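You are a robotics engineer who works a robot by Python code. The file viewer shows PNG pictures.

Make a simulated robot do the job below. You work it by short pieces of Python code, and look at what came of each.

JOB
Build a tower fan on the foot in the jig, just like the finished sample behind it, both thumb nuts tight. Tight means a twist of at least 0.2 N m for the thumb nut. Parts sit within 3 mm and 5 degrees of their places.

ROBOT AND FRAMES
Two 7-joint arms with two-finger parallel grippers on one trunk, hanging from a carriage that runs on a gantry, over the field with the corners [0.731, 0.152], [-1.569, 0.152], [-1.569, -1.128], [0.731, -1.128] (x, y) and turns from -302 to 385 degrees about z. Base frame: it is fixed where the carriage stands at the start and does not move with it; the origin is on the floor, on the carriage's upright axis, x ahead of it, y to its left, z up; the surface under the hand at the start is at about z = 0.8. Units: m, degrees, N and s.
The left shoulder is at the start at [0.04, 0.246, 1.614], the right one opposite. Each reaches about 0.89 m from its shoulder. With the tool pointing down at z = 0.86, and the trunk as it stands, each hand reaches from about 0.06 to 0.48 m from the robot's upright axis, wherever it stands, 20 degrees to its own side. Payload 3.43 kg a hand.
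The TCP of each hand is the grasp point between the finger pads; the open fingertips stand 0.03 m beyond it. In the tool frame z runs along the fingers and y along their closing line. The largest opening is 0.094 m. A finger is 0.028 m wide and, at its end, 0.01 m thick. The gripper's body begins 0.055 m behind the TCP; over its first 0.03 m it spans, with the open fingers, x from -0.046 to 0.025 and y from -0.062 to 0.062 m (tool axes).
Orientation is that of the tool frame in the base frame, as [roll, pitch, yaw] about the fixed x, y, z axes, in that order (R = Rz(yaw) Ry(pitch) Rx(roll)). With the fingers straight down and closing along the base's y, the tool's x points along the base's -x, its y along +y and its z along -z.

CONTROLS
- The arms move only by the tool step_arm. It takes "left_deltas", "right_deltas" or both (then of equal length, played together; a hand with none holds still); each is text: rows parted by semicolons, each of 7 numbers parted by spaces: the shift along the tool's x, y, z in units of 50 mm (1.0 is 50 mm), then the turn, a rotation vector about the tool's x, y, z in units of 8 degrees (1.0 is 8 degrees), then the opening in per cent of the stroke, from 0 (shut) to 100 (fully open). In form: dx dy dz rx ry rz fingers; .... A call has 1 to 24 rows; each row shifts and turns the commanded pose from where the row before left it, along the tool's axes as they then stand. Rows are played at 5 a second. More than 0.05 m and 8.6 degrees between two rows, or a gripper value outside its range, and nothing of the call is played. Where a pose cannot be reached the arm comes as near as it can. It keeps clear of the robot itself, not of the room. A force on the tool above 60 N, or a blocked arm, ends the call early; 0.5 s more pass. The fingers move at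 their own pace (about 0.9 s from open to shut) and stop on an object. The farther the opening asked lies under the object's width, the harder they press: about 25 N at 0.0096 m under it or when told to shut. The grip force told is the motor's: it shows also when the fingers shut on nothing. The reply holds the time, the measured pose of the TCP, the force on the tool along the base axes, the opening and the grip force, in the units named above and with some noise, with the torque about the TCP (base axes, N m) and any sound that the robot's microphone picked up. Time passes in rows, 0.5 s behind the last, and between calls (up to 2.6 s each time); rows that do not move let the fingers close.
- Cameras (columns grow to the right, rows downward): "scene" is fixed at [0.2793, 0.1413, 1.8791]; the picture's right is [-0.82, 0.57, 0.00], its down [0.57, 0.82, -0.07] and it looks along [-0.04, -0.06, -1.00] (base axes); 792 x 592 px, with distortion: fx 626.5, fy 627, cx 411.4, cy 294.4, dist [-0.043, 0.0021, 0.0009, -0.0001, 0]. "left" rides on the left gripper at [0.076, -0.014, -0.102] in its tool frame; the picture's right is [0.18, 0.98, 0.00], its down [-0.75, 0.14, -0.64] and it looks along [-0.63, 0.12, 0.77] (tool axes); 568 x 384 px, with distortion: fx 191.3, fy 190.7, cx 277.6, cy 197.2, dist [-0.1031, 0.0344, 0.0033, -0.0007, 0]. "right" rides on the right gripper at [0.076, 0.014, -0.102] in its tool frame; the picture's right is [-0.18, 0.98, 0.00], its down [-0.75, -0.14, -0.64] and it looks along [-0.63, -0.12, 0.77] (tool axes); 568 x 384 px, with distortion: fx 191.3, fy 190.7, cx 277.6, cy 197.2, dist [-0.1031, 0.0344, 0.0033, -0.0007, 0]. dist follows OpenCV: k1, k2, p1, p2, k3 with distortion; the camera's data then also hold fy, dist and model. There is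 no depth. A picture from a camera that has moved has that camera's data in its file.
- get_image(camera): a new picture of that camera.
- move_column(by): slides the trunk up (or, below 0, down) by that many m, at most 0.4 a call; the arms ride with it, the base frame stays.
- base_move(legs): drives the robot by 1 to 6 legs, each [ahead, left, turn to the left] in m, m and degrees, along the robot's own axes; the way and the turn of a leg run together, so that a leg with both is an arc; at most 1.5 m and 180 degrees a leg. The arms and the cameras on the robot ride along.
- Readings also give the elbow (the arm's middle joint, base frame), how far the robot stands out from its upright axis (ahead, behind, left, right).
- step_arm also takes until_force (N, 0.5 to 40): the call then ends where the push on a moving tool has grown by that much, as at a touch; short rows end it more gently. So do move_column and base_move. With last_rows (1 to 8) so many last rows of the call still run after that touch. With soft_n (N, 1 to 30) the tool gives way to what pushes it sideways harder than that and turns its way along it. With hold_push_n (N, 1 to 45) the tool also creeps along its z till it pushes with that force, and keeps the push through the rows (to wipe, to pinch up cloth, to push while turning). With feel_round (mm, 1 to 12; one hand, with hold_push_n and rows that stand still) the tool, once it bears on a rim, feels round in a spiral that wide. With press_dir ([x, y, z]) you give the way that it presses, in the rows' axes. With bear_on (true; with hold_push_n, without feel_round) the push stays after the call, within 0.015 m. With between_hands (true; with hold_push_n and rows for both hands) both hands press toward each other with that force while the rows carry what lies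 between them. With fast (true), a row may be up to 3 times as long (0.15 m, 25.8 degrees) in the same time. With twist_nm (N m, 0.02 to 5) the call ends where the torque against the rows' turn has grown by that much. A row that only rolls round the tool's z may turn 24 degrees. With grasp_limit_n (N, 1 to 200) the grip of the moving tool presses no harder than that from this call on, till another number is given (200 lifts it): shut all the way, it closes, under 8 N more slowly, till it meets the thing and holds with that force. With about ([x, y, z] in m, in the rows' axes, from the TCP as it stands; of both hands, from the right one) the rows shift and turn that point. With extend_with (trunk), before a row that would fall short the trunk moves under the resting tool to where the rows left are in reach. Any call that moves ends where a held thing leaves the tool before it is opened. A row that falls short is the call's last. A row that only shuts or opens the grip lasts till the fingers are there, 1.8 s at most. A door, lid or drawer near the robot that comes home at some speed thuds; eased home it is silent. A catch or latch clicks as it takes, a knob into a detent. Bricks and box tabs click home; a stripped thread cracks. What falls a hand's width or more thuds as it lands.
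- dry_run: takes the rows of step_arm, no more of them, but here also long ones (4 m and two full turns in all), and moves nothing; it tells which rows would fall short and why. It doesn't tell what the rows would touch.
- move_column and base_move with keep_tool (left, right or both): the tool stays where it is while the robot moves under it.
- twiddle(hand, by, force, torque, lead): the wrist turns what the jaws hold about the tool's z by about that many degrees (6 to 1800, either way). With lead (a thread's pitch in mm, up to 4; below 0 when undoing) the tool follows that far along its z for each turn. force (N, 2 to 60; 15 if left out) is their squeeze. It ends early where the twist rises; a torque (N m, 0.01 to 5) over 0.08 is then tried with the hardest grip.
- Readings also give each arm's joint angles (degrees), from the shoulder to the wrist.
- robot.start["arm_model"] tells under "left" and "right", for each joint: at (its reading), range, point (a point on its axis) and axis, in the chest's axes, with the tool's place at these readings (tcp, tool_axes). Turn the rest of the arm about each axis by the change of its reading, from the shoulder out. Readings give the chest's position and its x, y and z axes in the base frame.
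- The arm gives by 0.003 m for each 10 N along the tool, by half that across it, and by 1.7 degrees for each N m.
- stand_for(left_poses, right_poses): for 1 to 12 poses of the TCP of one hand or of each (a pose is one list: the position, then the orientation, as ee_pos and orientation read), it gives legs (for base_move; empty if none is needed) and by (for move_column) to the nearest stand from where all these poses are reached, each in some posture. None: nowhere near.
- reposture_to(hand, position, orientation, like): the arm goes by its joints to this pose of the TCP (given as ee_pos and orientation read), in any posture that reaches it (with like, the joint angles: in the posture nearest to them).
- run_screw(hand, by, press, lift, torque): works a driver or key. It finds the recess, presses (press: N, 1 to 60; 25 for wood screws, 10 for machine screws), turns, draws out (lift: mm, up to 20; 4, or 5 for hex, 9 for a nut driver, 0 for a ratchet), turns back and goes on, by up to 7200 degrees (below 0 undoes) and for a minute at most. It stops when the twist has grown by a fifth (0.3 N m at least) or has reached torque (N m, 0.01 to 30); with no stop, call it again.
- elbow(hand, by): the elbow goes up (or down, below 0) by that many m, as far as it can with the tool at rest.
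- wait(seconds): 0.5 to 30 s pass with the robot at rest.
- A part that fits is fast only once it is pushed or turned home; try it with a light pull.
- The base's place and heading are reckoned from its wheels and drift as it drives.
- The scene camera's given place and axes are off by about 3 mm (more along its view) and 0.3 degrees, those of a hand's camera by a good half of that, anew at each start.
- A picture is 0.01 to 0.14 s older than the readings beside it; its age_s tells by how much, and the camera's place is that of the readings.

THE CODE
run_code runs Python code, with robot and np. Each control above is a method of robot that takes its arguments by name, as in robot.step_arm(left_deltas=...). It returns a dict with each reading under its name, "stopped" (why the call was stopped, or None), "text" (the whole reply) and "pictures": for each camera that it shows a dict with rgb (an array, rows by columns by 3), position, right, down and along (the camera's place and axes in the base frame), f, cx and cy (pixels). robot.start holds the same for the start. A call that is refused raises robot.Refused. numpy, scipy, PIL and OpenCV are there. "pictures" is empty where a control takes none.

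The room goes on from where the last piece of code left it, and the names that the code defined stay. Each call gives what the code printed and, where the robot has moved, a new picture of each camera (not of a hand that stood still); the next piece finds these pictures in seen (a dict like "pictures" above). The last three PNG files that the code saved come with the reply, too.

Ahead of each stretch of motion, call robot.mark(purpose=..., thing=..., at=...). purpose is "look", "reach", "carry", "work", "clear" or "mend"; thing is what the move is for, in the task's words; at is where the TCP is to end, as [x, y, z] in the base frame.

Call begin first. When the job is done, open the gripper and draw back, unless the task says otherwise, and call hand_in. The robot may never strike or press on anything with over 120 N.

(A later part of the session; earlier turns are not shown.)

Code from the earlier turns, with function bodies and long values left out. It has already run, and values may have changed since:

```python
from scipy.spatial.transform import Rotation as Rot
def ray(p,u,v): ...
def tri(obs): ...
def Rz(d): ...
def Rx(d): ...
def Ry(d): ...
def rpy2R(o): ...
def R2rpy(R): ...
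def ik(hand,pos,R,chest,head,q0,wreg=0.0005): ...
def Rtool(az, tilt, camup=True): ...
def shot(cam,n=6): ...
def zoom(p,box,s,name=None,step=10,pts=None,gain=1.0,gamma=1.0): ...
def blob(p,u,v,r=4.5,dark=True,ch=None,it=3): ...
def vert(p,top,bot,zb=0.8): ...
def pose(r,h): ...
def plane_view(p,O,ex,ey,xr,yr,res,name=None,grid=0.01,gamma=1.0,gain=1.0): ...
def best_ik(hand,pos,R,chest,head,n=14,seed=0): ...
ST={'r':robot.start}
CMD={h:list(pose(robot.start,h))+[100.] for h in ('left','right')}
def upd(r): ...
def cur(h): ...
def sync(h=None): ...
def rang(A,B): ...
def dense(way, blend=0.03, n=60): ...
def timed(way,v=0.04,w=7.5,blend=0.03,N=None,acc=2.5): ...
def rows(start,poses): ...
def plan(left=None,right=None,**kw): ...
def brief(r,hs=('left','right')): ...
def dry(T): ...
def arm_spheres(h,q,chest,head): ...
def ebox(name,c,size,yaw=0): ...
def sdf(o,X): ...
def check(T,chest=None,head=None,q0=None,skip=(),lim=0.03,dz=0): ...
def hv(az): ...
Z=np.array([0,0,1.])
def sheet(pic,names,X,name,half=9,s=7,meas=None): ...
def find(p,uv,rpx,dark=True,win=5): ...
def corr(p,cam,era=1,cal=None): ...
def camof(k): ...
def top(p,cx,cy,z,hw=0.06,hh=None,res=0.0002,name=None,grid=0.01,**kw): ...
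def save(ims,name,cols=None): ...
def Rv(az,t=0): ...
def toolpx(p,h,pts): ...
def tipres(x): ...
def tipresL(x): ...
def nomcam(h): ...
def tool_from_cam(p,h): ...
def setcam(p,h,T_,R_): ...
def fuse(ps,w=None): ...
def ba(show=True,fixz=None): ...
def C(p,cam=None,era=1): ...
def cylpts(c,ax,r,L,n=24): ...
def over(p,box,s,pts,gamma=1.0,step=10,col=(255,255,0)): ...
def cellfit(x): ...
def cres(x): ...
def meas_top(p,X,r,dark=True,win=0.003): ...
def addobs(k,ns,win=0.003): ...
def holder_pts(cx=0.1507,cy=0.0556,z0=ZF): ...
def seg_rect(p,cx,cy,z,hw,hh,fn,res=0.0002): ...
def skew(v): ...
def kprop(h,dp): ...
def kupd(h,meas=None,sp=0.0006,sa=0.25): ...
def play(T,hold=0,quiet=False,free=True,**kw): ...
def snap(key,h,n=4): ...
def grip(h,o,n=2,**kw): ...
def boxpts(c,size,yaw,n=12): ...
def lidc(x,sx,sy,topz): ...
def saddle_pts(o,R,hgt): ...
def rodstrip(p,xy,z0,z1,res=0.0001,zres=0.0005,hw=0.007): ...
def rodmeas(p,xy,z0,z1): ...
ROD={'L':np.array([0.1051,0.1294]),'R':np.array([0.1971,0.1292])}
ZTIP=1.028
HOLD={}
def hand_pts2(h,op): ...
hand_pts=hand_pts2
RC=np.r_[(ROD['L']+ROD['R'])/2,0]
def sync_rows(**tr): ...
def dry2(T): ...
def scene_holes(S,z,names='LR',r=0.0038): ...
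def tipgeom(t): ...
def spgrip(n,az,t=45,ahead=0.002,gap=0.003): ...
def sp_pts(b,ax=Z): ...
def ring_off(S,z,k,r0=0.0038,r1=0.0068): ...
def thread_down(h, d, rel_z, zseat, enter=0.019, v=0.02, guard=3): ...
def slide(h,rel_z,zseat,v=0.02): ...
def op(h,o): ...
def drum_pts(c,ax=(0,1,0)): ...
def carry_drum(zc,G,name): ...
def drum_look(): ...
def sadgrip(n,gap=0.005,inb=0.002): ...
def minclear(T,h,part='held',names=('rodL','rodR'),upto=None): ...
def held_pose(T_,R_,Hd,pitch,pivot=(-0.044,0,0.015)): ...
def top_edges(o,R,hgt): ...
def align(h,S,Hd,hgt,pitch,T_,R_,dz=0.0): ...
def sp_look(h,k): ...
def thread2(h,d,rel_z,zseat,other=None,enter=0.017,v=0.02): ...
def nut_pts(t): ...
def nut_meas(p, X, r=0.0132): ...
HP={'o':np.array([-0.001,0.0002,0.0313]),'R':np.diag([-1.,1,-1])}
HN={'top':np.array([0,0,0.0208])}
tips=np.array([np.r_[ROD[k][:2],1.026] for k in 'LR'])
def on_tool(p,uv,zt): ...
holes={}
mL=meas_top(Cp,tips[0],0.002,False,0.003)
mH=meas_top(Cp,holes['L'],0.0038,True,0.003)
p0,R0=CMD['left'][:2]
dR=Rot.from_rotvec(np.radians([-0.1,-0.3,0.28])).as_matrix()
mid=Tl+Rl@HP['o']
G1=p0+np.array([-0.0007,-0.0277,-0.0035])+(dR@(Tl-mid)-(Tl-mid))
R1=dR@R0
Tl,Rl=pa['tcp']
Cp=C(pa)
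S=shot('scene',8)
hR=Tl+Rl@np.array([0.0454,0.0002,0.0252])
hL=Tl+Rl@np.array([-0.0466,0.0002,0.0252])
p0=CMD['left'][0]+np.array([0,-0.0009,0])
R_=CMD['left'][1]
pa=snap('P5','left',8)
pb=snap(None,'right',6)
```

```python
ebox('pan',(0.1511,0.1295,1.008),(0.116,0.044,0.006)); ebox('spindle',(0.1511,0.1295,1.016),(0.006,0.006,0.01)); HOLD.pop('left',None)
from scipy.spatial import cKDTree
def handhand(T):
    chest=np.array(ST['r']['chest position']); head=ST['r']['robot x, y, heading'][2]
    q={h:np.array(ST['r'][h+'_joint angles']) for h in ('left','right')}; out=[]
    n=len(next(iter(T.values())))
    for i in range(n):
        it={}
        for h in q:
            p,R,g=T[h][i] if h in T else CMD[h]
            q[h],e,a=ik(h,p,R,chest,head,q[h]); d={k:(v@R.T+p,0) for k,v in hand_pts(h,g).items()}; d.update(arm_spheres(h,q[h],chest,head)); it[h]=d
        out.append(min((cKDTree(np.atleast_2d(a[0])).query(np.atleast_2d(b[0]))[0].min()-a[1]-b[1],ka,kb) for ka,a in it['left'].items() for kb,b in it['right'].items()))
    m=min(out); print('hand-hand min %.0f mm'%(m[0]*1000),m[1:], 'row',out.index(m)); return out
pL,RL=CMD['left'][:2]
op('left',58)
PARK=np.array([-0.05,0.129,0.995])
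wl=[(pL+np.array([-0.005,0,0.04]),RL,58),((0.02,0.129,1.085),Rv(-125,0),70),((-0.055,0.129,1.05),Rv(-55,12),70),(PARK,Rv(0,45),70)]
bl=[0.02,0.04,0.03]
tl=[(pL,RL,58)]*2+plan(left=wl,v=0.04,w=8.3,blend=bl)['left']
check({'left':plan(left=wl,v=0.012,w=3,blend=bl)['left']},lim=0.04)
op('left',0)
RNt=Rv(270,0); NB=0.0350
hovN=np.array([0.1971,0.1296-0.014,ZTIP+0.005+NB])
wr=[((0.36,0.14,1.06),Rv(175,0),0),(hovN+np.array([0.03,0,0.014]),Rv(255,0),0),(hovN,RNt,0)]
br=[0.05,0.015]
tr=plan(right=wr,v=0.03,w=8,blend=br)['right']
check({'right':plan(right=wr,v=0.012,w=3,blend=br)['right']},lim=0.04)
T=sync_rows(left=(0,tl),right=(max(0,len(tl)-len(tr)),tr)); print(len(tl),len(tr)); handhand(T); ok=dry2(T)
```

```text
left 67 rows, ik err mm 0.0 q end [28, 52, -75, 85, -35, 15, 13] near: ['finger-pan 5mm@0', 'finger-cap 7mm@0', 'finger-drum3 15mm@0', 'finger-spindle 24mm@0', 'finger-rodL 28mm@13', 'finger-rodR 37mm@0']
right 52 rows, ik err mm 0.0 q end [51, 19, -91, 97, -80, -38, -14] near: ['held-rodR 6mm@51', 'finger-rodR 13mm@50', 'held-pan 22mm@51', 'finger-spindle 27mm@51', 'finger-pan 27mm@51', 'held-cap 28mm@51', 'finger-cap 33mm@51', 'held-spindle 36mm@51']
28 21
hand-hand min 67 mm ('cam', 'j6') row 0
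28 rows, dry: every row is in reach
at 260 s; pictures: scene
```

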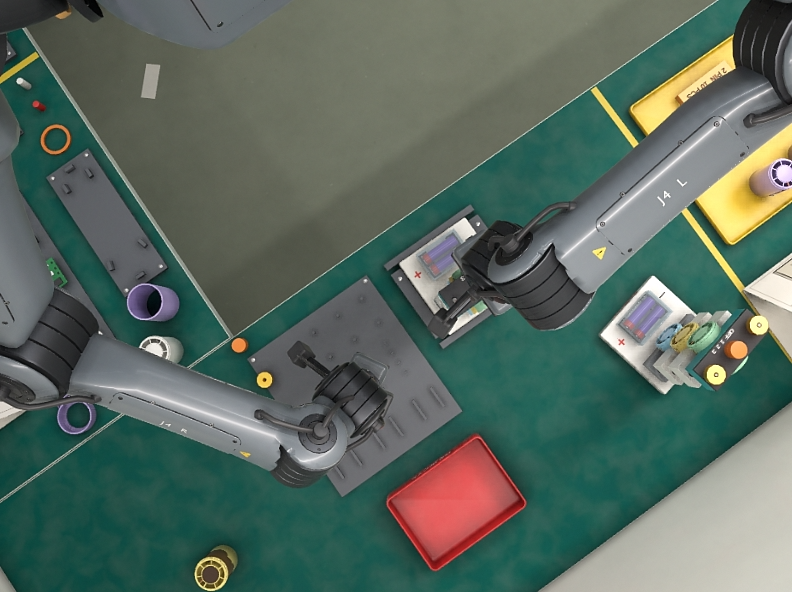

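```python
robot.mark(purpose='carry',thing='first thumb nut; left hand lets go of the panel and draws back',at=[0.197,0.1296,1.062])
play(T)
pb=snap('N3','right',10); Tr,Rr=pb['tcp']; pa=snap('W0','left',8); Cb=C(pb)
tipsT=tips+Z*0.002
save([over(Cb,(200,90,440,220),6,np.vstack([cylpts(t,Z,0.002,0,10) for t in tipsT]+[nut_pts(Tr+Rr@HN['top']),saddle_pts(np.r_[RC[:2]+[0,0.0005],1.005],np.eye(3),0.006)])),zoom(C(pa),(230,130,330,230),6)],'a.png',1)
```

```text
t 267.7 stopped: None | base [0.1561, -0.2015, 90.8] chest [0.1563, -0.2014, 1.5857]
  left [-0.051   0.1294  0.9953] err mm [-1.   0.4  0.3] deg [ 0.14  0.1  -0.26] F [-0.8, 0.0, 0.1] M [0.01, 0.03, -0.04] open 0.0659 grip 0.0 q [26.9, 52.3, -74.2, 84.8, -36.1, 14.2, 12.3]
  right [0.1971 0.1148 1.0671] err mm [ 0.  -0.8 -0.9] deg [-0.  -0.2 -0.3] F [0.3, 0.0, -0.7] M [0.03, 0.01, -0.01] open 0.0242 grip 25.0 q [62.4, 16.9, -105.9, 99.1, -70.3, -29.7, -8.2]
  >> left joints allow a turn about the tool's z of: [210.0, -180.0] | right joints allow a turn about the tool's z of: [180.0, -180.0]
at 268 s; pictures: scene, right, left, a.png
```

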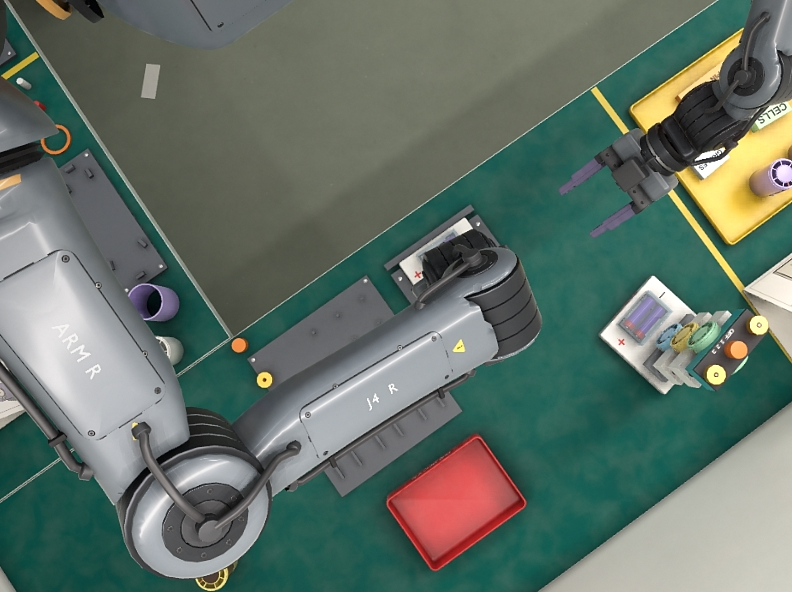

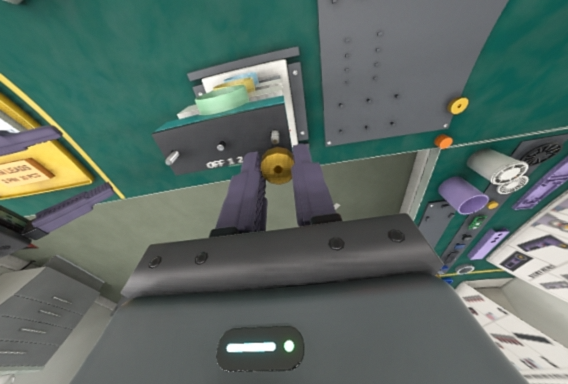

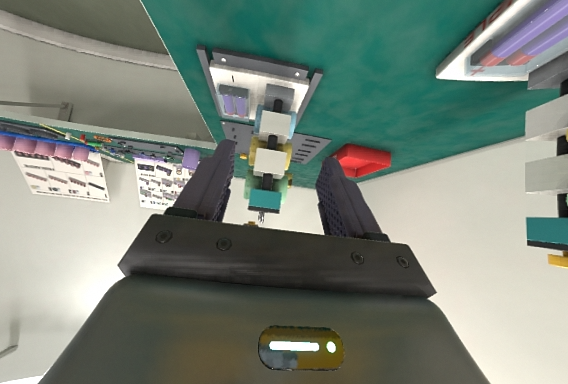

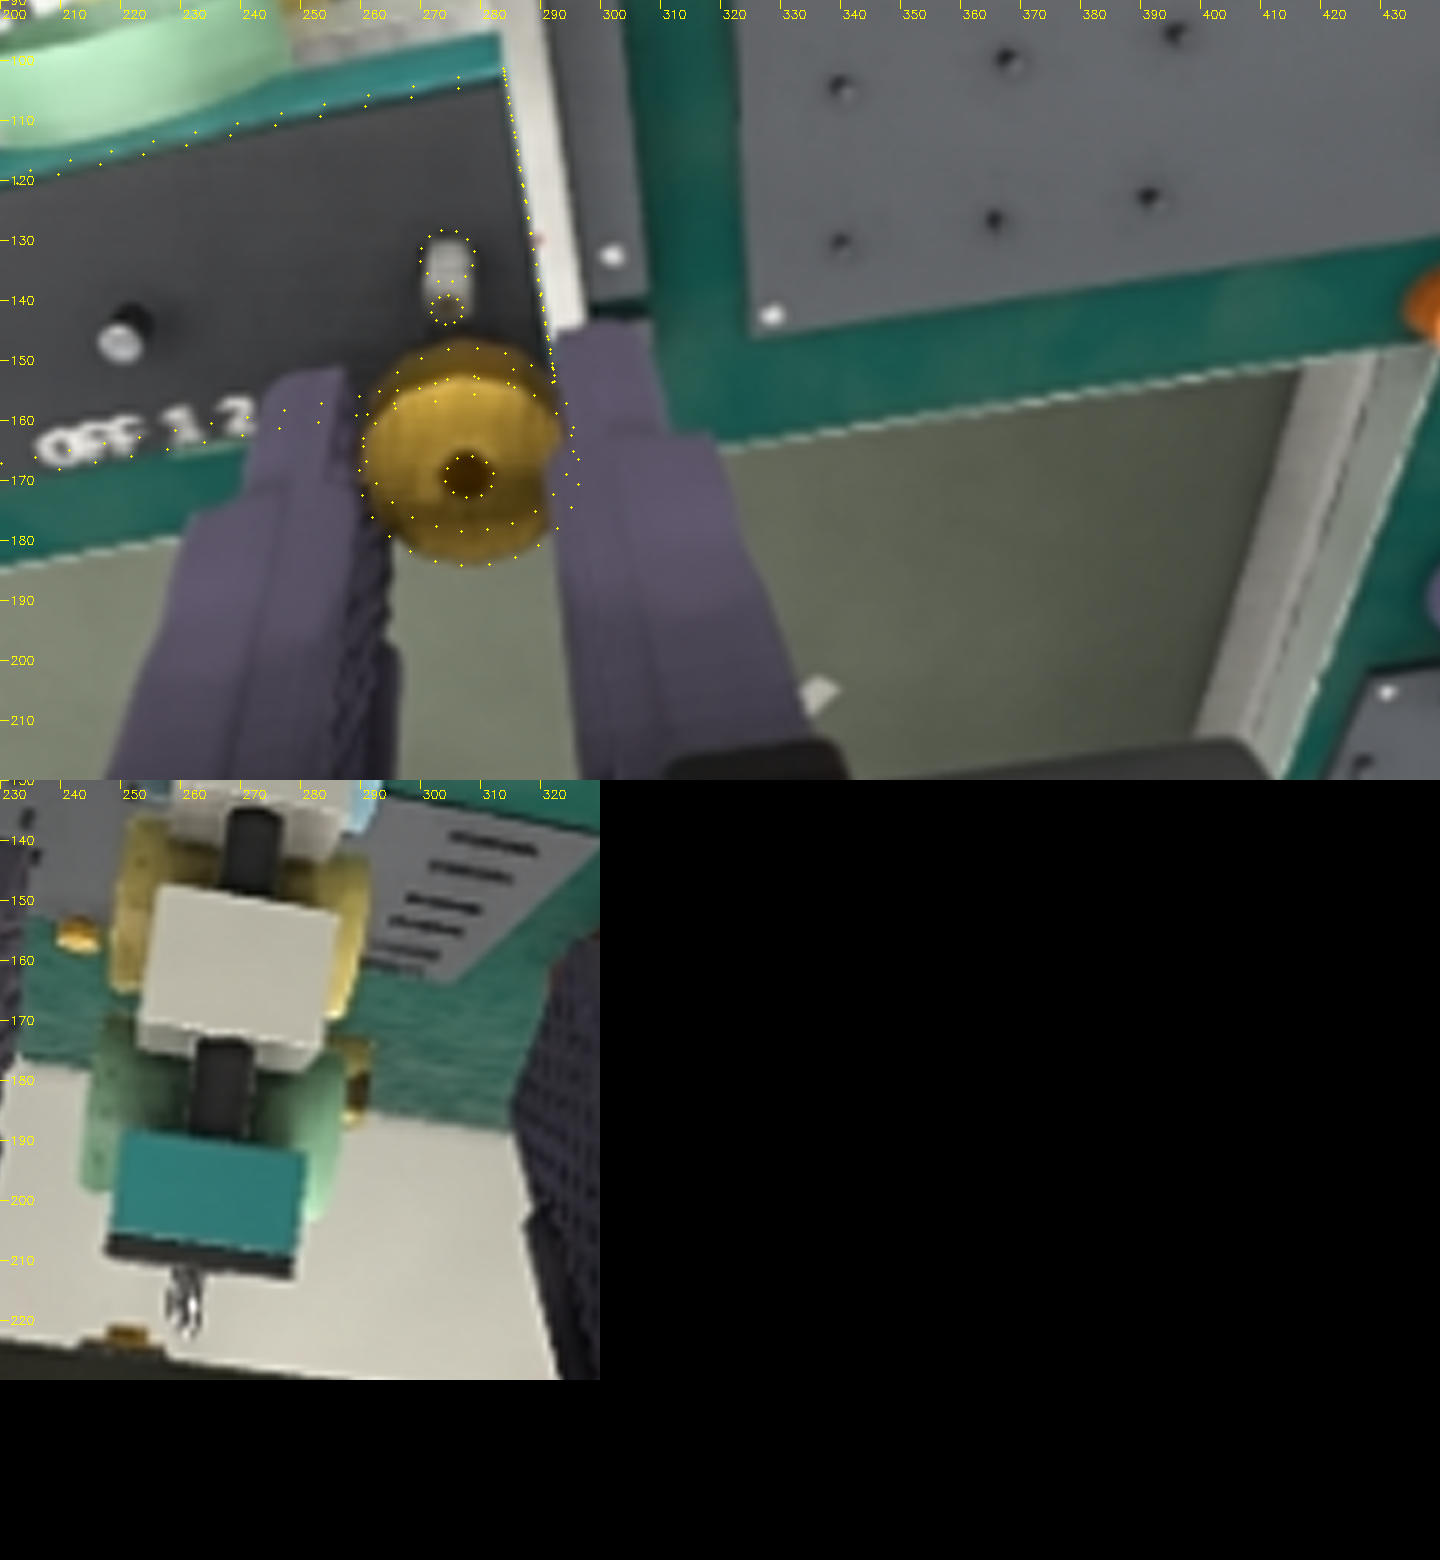

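```python
print('tcp',Tr,np.degrees(Rot.from_matrix(Rr@RNt.T).as_rotvec()),'nut bottom',Tr+Rr@np.array([0,0,NB]))
save([top(Cb,0.197,0.13,1.028,0.012,0.014,res=0.00005,grid=0.002),top(Cb,0.105,0.13,1.028,0.012,0.014,res=0.00005,grid=0.002),top(Cb,0.151,0.13,1.019,0.012,0.014,res=0.00005,grid=0.002)],'a.png',3)
```

```text
tcp [0.1972 0.115  1.0672] [ 0.0007 -0.1554 -0.1821] nut bottom [0.1973 0.115  1.0322]
at 268 s; pictures: a.png
```

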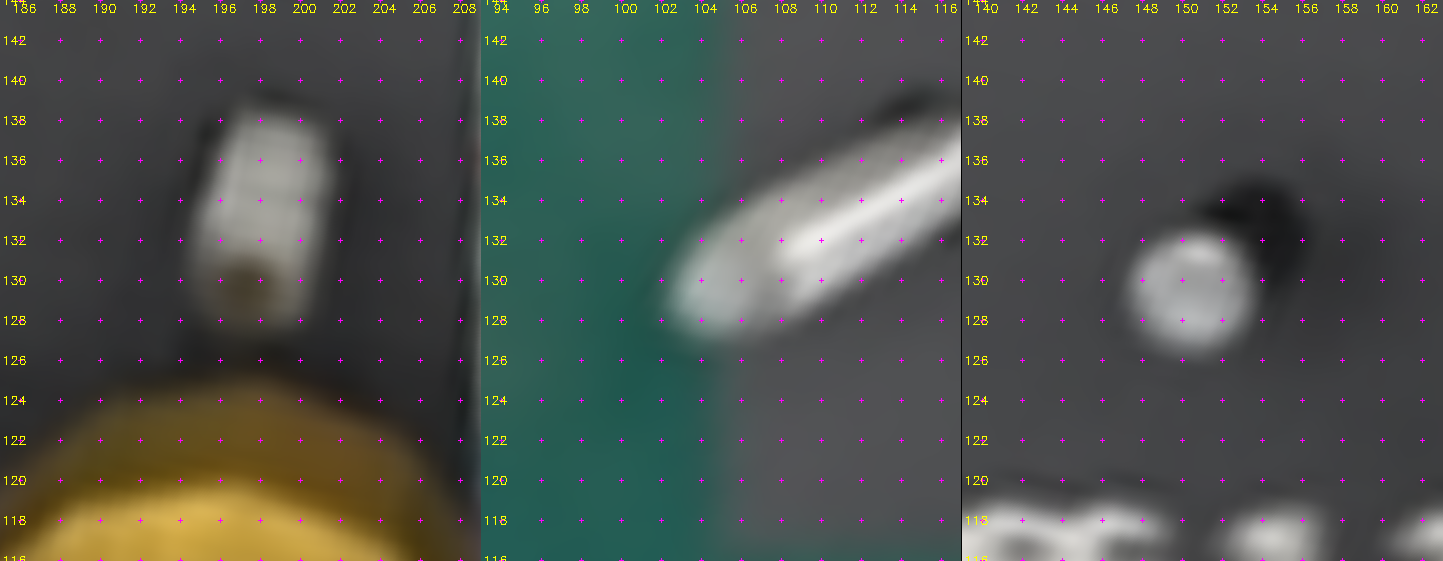

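```python
SPIN0=meas_top(Cb,np.array([0.1504,0.1294,1.019]),0.003,False,0.003)[0]; print(SPIN0)
TIPR=np.array([0.1973,0.1299]); TIPL=np.array([0.1053,0.1298])
def nut_off(tip,key=None):
    p=snap(key,'right',10); T_,R_=p['tcp']; m=meas_top(C(p),SPIN0,0.003,False,0.004)[0]
    nb=T_+R_@np.array([0,0,NB]); e=m-SPIN0
    off=nb[:2]-(tip+e[:2]); print('nut bottom',nb.round(4),'spindle shift mm',np.round(e*1000,2),'nut - tip mm',np.round(off*1000,2),'tilt',np.degrees(np.arcsin(R_[:2,2])).round(2)); return off,p
p0,R0=CMD['right'][:2]
play(plan(right=[(p0+np.array([0,0.0145,0]),R0,0)],v=0.007),free=False)
off,pb=nut_off(TIPR); pa=snap(None,'left',8)
save([zoom(C(pb),(160,100,320,200),6),zoom(C(pa),(240,195,290,230),12)],'a.png',2)
```

```text
[0.1504 0.1295 1.019 ]
t 268.9 stopped: None | base [0.1561, -0.2015, 90.8] chest [0.1563, -0.2014, 1.5857]
  right [0.1975 0.1301 1.0684] err mm [0.4 0.5 1. ] deg [-0.01 -0.19 -0.4 ] F [-0.5, 0.3, -0.1] M [-0.02, 0.03, -0.01] open 0.0242 grip 25.3 q [63.1, 16.8, -105.2, 97.1, -70.0, -28.3, -10.1]
  >> right joints allow a turn about the tool's z of: [190.0, -180.0]
nut bottom [0.1972 0.1301 1.0331] spindle shift mm [ 0.13 -0.24  0.  ] nut - tip mm [-0.23  0.47] tilt [ 0.15 -0.  ]
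at 269 s; pictures: scene, right, a.png
```

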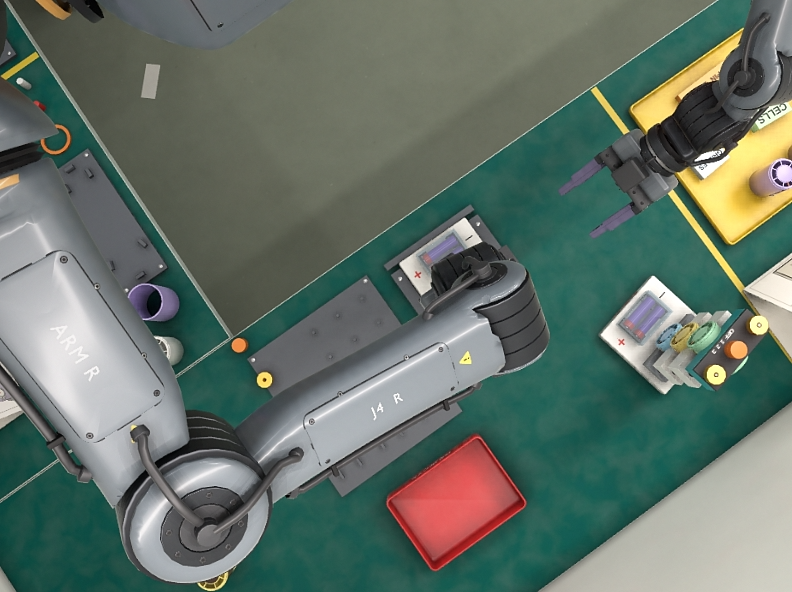

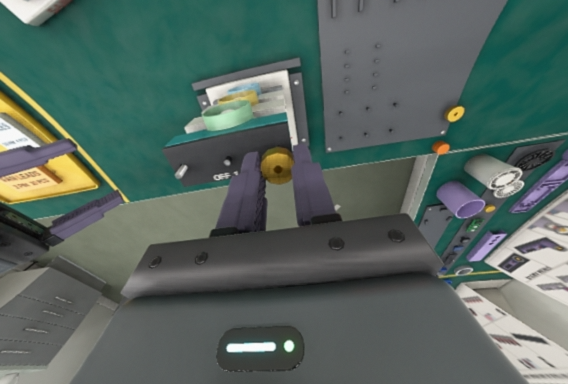

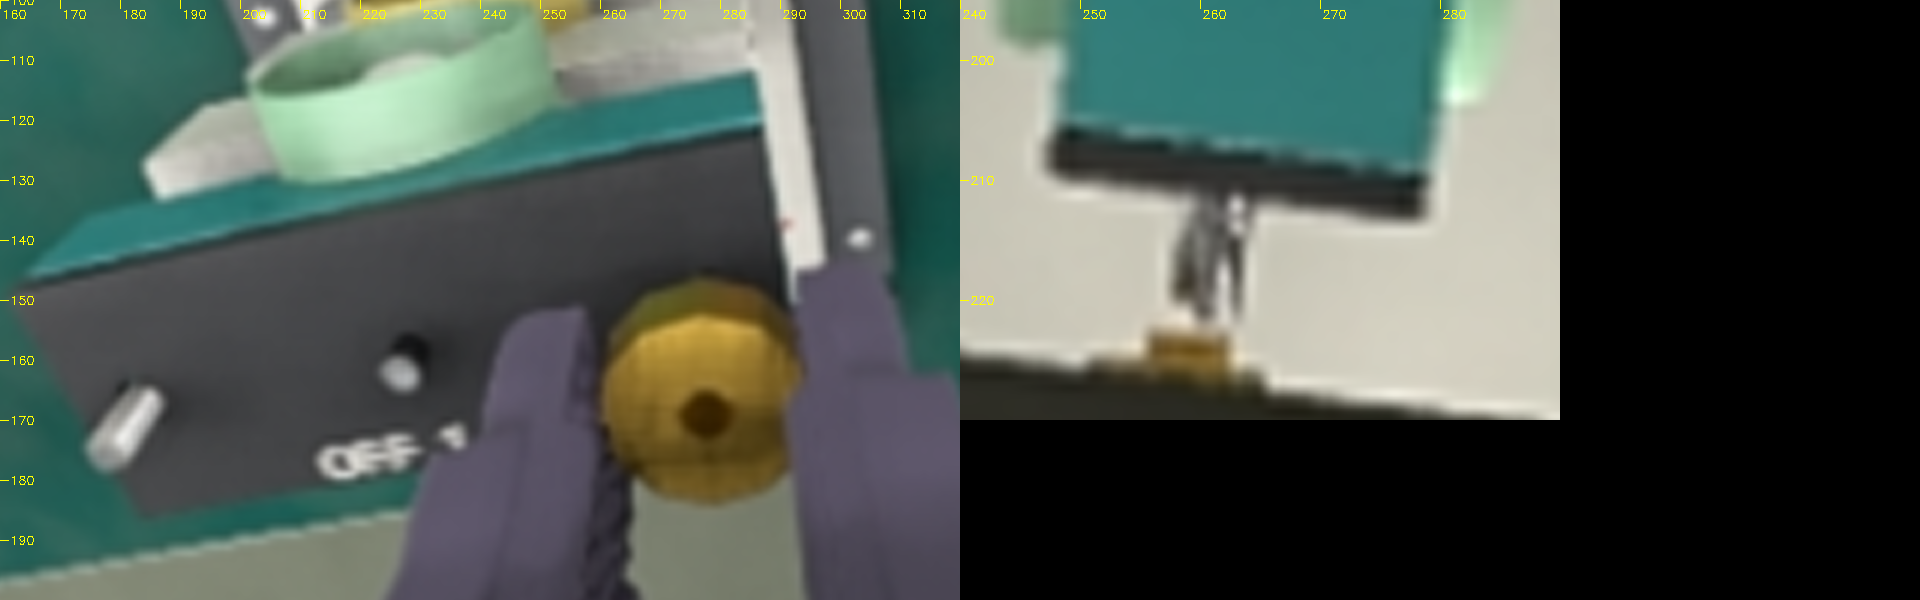

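```python
p0=CMD['right'][0]+np.array([0.00015,-0.0003,0]); R_=CMD['right'][1]
r=play(plan(right=[(p0-Z*0.001,R_,0),(p0-Z*0.014,R_,0)],v=0.002,blend=0.0005),until_force=2.5,free=False)
off,pb=nut_off(TIPR); pa=snap(None,'left',8)
print(r['text'])
save([zoom(C(pb),(160,100,320,200),6),zoom(C(pa),(240,195,290,230),12)],'a.png',2)
```

```text
t 270.5 stopped: stopped in row 5 (right hand): the force on the tool changed by as much as was asked; the commanded pose now lies on the row's line, as far along as the tool got | base [0.1561, -0.2015, 90.8] chest [0.1563, -0.2015, 1.5857]
  right [0.1954 0.129  1.062 ] err mm [-1.8 -0.3 -0. ] deg [-0.01 -0.19 -0.4 ] F [0.4, -0.6, -0.5] M [0.01, 0.0, -0.01] open 0.0242 grip 25.5 q [62.5, 16.6, -105.5, 96.2, -69.3, -28.5, -10.9]
  >> right joints allow a turn about the tool's z of: [190.0, -180.0] | stopped in row 5 (right hand): the force on the tool changed by as much as was asked; the commanded pose now lies on the row's line, as far along as the tool got
nut bottom [0.1964 0.1293 1.0272] spindle shift mm [-0.27 -0.5   0.  ] nut - tip mm [-0.61 -0.11] tilt [ 0.15 -0.01]
time_s: 270.5
left_ee_pos: [-0.0506, 0.1295, 0.995]
left_orientation: [179.8, 44.9, 179.6]
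left_ft_force: [0.2, 0.2, -0.3]
left_moment: [0.02, 0.01, 0.01]
left_opening: 0.0659
left_grasp_force: 0.0
left_joint angles: [27.0, 52.2, -74.3, 84.7, -36.1, 14.2, 12.2]
left_elbow: [-0.3379, -0.0557, 1.384]
right_ee_pos: [0.1954, 0.129, 1.062]
right_orientation: [179.8, 0.0, 89.6]
right_ft_force: [0.4, -0.6, -0.5]
right_moment: [0.01, 0.0, -0.01]
right_opening: 0.0242
right_grasp_force: 25.5
right_joint angles: [62.5, 16.6, -105.5, 96.2, -69.3, -28.5, -10.9]
right_elbow: [0.4644, 0.137, 1.4253]
right joints allow a turn about the tool's z of: [190.0, -180.0]
trunk travel left (down, up): [-0.739, 0.042]
robot x, y, heading: [0.1561, -0.2015, 90.8]
stands out: [0.434, 0.094, 0.571, 0.383]
chest position: [0.1563, -0.2015, 1.5857]
chest axes: [[-0.014, 0.9999, -0.0001], [-0.9999, -0.014, 0.0], [0.0, 0.0001, 1.0]]
stopped in row 5 (right hand): the force on the tool changed by as much as was asked; the commanded pose now lies on the row's line, as far along as the tool got
at 271 s; pictures: scene, right, a.png
```

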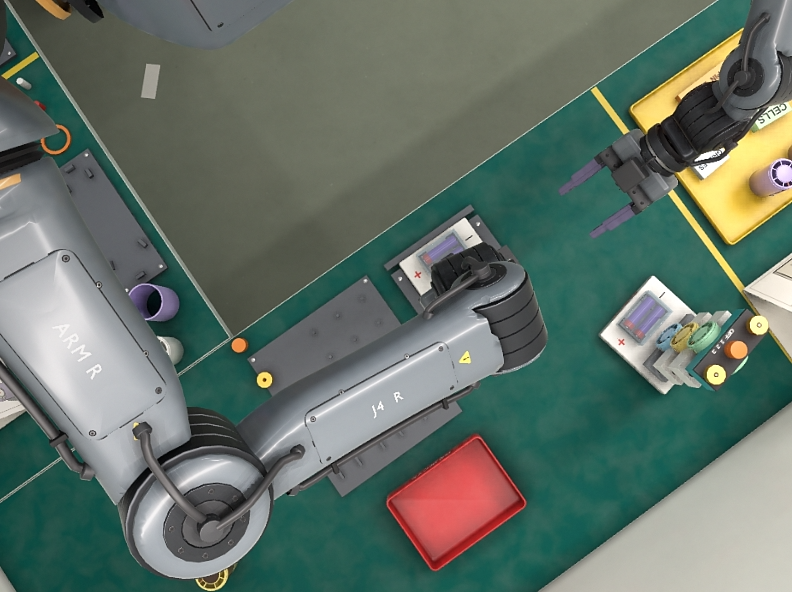

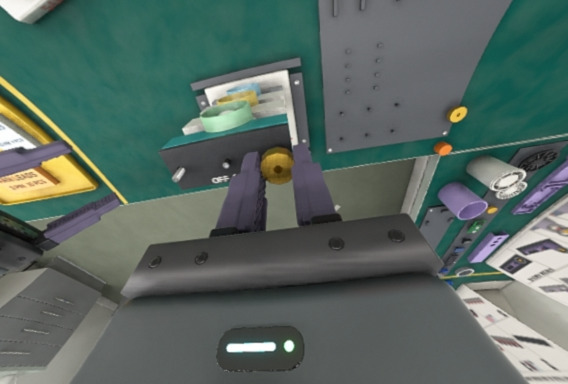

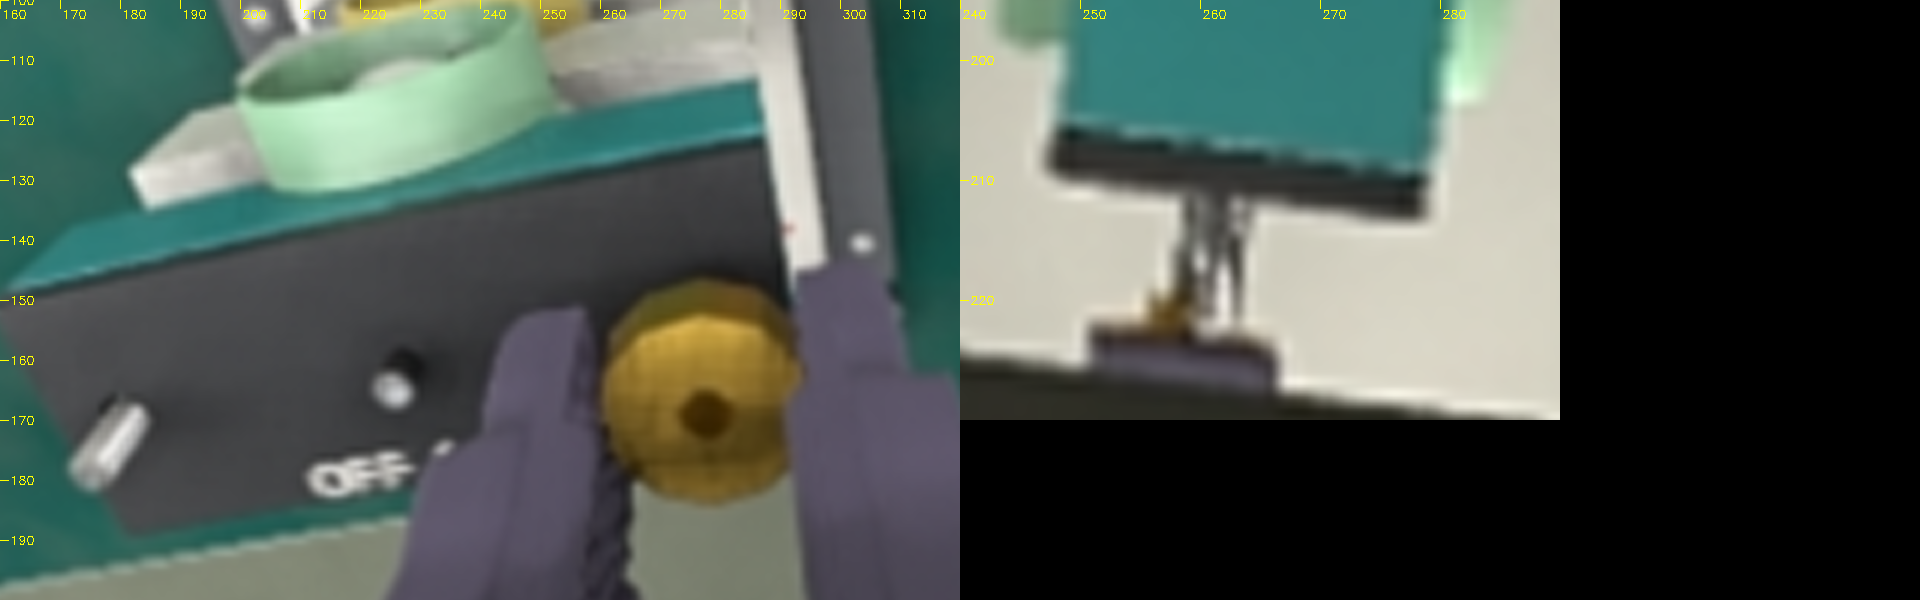

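```python
def roll(h,deg,per=15,o=0,**kw):
    n=int(np.ceil(abs(deg)/per)); s='; '.join(['0 0 0 0 0 %.4f %d'%(deg/n/8,o)]*n)
    t=robot.dry_run(**{h+'_deltas':s})['text']
    if 'every row' not in t: print('DRY',t); return None
    z0=cur(h)[0][2]; r=upd(robot.step_arm(**{h+'_deltas':s},**kw)); brief(r,[h]); print('dz mm %.1f'%((cur(h)[0][2]-z0)*1000)); return r
robot.mark(purpose='work',thing='first thumb nut',at=[0.1973,0.1298,1.046])
r=roll('right',180,hold_push_n=4,twist_nm=0.15)
print(r['text'][-600:])
pb=snap(None,'right',8) if False else shot('right',8); pa=snap(None,'left',8)
save([zoom(pb,(220,100,380,200),6),zoom(C(pa),(240,195,290,230),12)],'a.png',2)
```

```text
t 273.5 stopped: None | base [0.1561, -0.2015, 90.8] chest [0.1564, -0.2012, 1.5857]
  right [0.197  0.1295 1.0501] err mm [ -0.2   0.2 -11.9] deg [ -0.49   0.31 179.6 ] F [1.1, 0.8, 3.8] M [-0.01, 0.0, 0.03] open 0.0242 grip 24.8 q [39.1, 17.9, -75.2, 90.3, -84.7, -47.5, 154.8]
  >> right joints allow a turn about the tool's z of: [10.0, -360.0]
dz mm -11.9
1295, 1.0501]
right_orientation: [-179.7, -0.2, -90.4]
right_ft_force: [1.1, 0.8, 3.8]
right_moment: [-0.01, 0.0, 0.03]
right_opening: 0.0242
right_grasp_force: 24.8
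right_joint angles: [39.1, 17.9, -75.2, 90.3, -84.7, -47.5, 154.8]
right_elbow: [0.4733, 0.0585, 1.3339]
right joints allow a turn about the tool's z of: [10.0, -360.0]
trunk travel left (down, up): [-0.739, 0.042]
robot x, y, heading: [0.1561, -0.2015, 90.8]
stands out: [0.449, 0.094, 0.571, 0.394]
chest position: [0.1564, -0.2012, 1.5857]
chest axes: [[-0.014, 0.9999, 0.0002], [-0.9999, -0.014, -0.0002], [-0.0002, -0.0002, 1.0]]
at 275 s; pictures: scene, right, a.png
```

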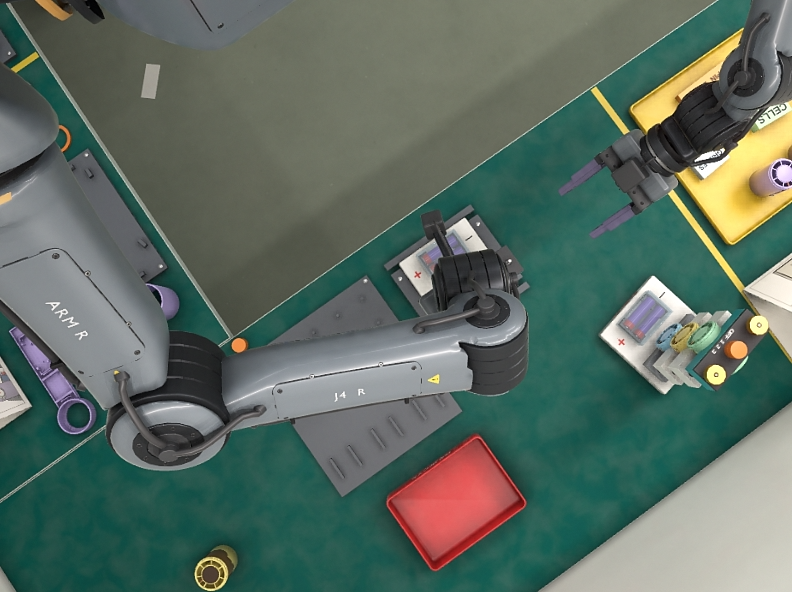

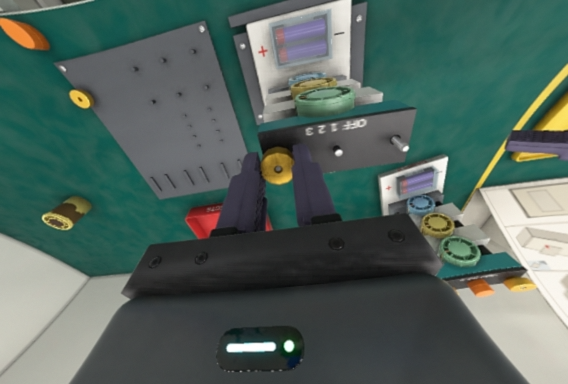

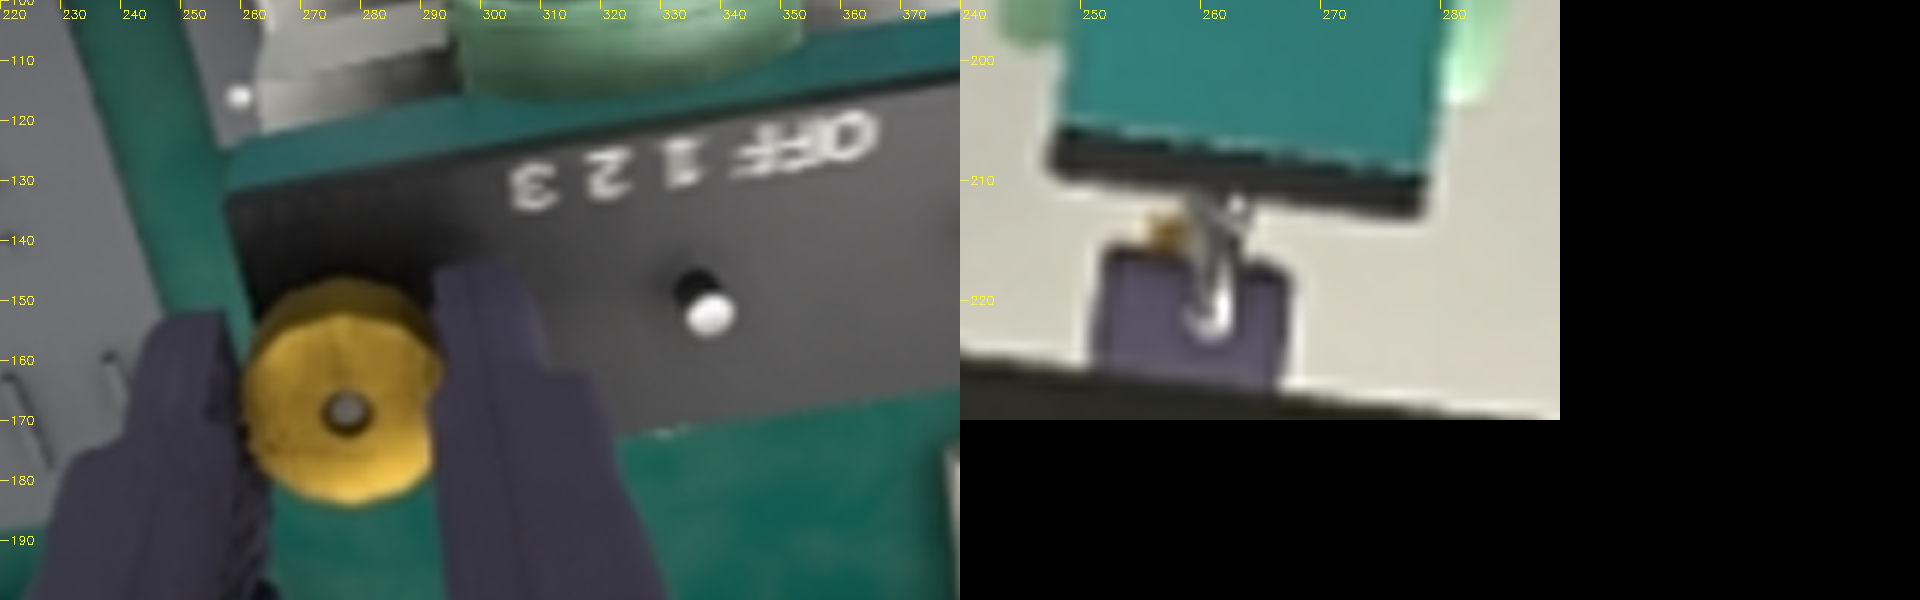

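```python
r=upd(robot.twiddle(hand='right',by=900,torque=0.33,lead=2))
print(r['text'])
pb=shot('right',8); pa=snap(None,'left',8)
save([zoom(pb,(200,100,360,200),6),zoom(C(pa),(240,195,290,230),12)],'a.png',2)
```

```text
time_s: 341.1
left_ee_pos: [-0.0496, 0.1305, 0.9959]
left_orientation: [179.8, 44.9, 179.5]
left_ft_force: [-0.4, 0.6, -0.3]
left_mean force: [0.06, -0.05, -0.04]
left_moment: [-0.01, 0.02, 0.0]
left_opening: 0.0659
left_grasp_force: 0.2
left_joint angles: [27.0, 52.3, -74.2, 84.9, -36.2, 14.1, 12.3]
left_elbow: [-0.3379, -0.0557, 1.384]
right_ee_pos: [0.1978, 0.1303, 1.0458]
right_orientation: [179.7, -0.3, 89.9]
right_ft_force: [-0.5, -0.6, 0.8]
right_mean force: [-0.11, -0.07, 0.06]
right_moment: [-0.03, -0.01, -0.01]
right_opening: 0.0384
right_grasp_force: 0.0
right_joint angles: [57.0, 17.4, -100.8, 93.3, -70.4, -32.9, -15.7]
right_elbow: [0.4704, 0.1186, 1.3992]
trunk travel left (down, up): [-0.738, 0.043]
robot x, y, heading: [0.1561, -0.2015, 90.8]
stands out: [0.433, 0.094, 0.571, 0.386]
chest position: [0.1572, -0.2004, 1.5849]
chest axes: [[-0.014, 0.9999, 0.0], [-0.9999, -0.014, 0.0], [0.0, 0.0, 1.0]]
fingers rolled: 900.0
strokes: 7
at 341 s; pictures: scene, right, a.png
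```

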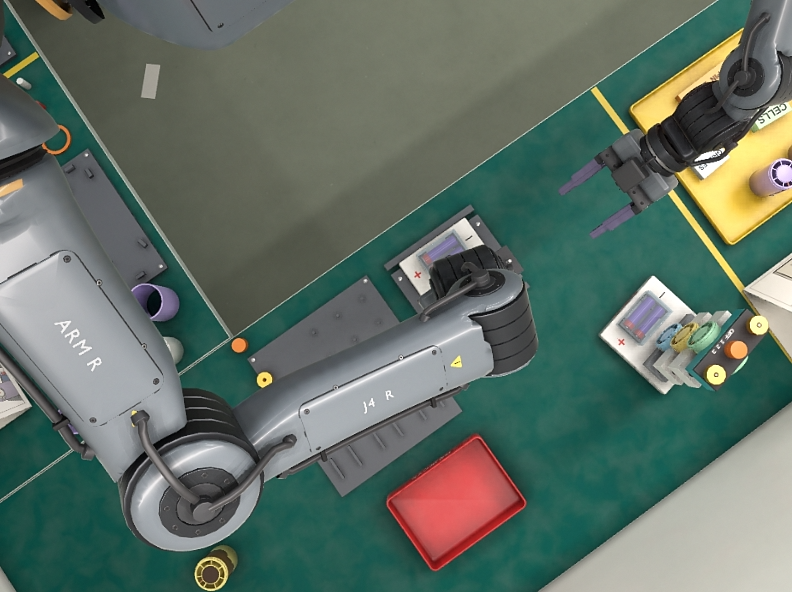

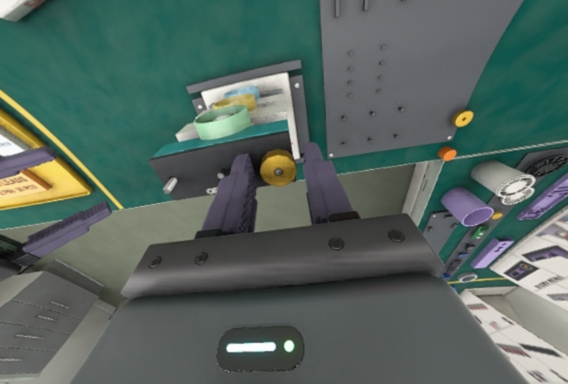

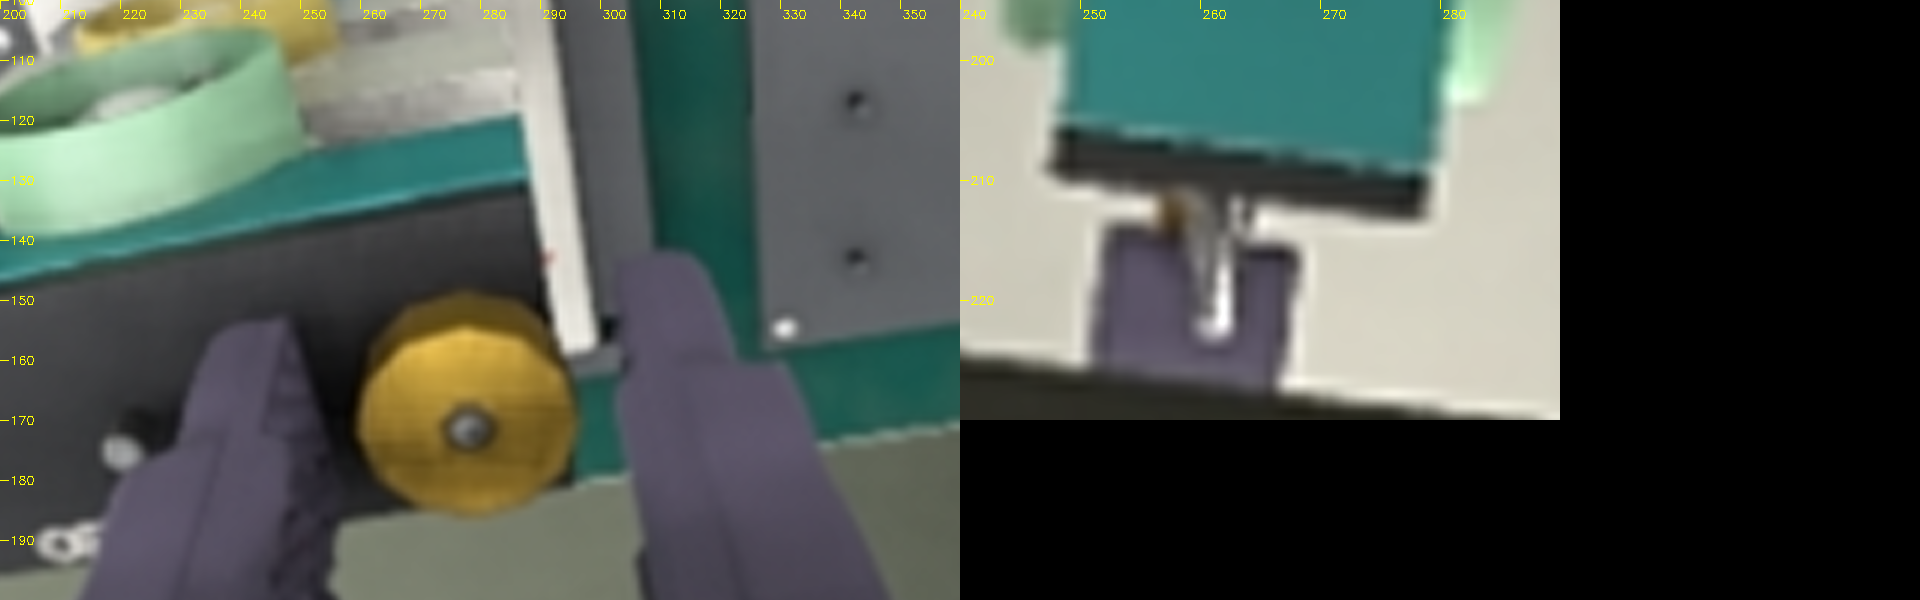

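```python
r=upd(robot.twiddle(hand='right',by=900,torque=0.33,lead=1))
print('\n'.join(l for l in r['text'].split('\n') if not l.startswith('left_')))
pb=shot('right',8); pa=snap(None,'left',8)
save([zoom(pb,(200,100,360,200),6),zoom(C(pa),(240,195,290,230),12)],'a.png',2)
```

```text
time_s: 401.4
right_ee_pos: [0.1976, 0.1288, 1.0445]
right_orientation: [-179.5, -0.1, -80.0]
right_ft_force: [0.4, -0.2, 0.1]
right_mean force: [-0.16, -0.25, -0.09]
right_moment: [0.01, -0.05, -0.04]
right_opening: 0.0382
right_grasp_force: 0.1
right_joint angles: [39.7, 17.9, -76.8, 89.9, -83.6, -47.2, 144.5]
right_elbow: [0.4742, 0.0624, 1.3373]
trunk travel left (down, up): [-0.738, 0.043]
robot x, y, heading: [0.1561, -0.2015, 90.8]
stands out: [0.447, 0.094, 0.571, 0.393]
chest position: [0.1565, -0.1992, 1.5857]
chest axes: [[-0.014, 0.9999, 0.0], [-0.9999, -0.014, 0.0], [0.0, 0.0, 1.0]]
fingers rolled: 890.0
strokes: 7
at 401 s; pictures: scene, right, a.png
```

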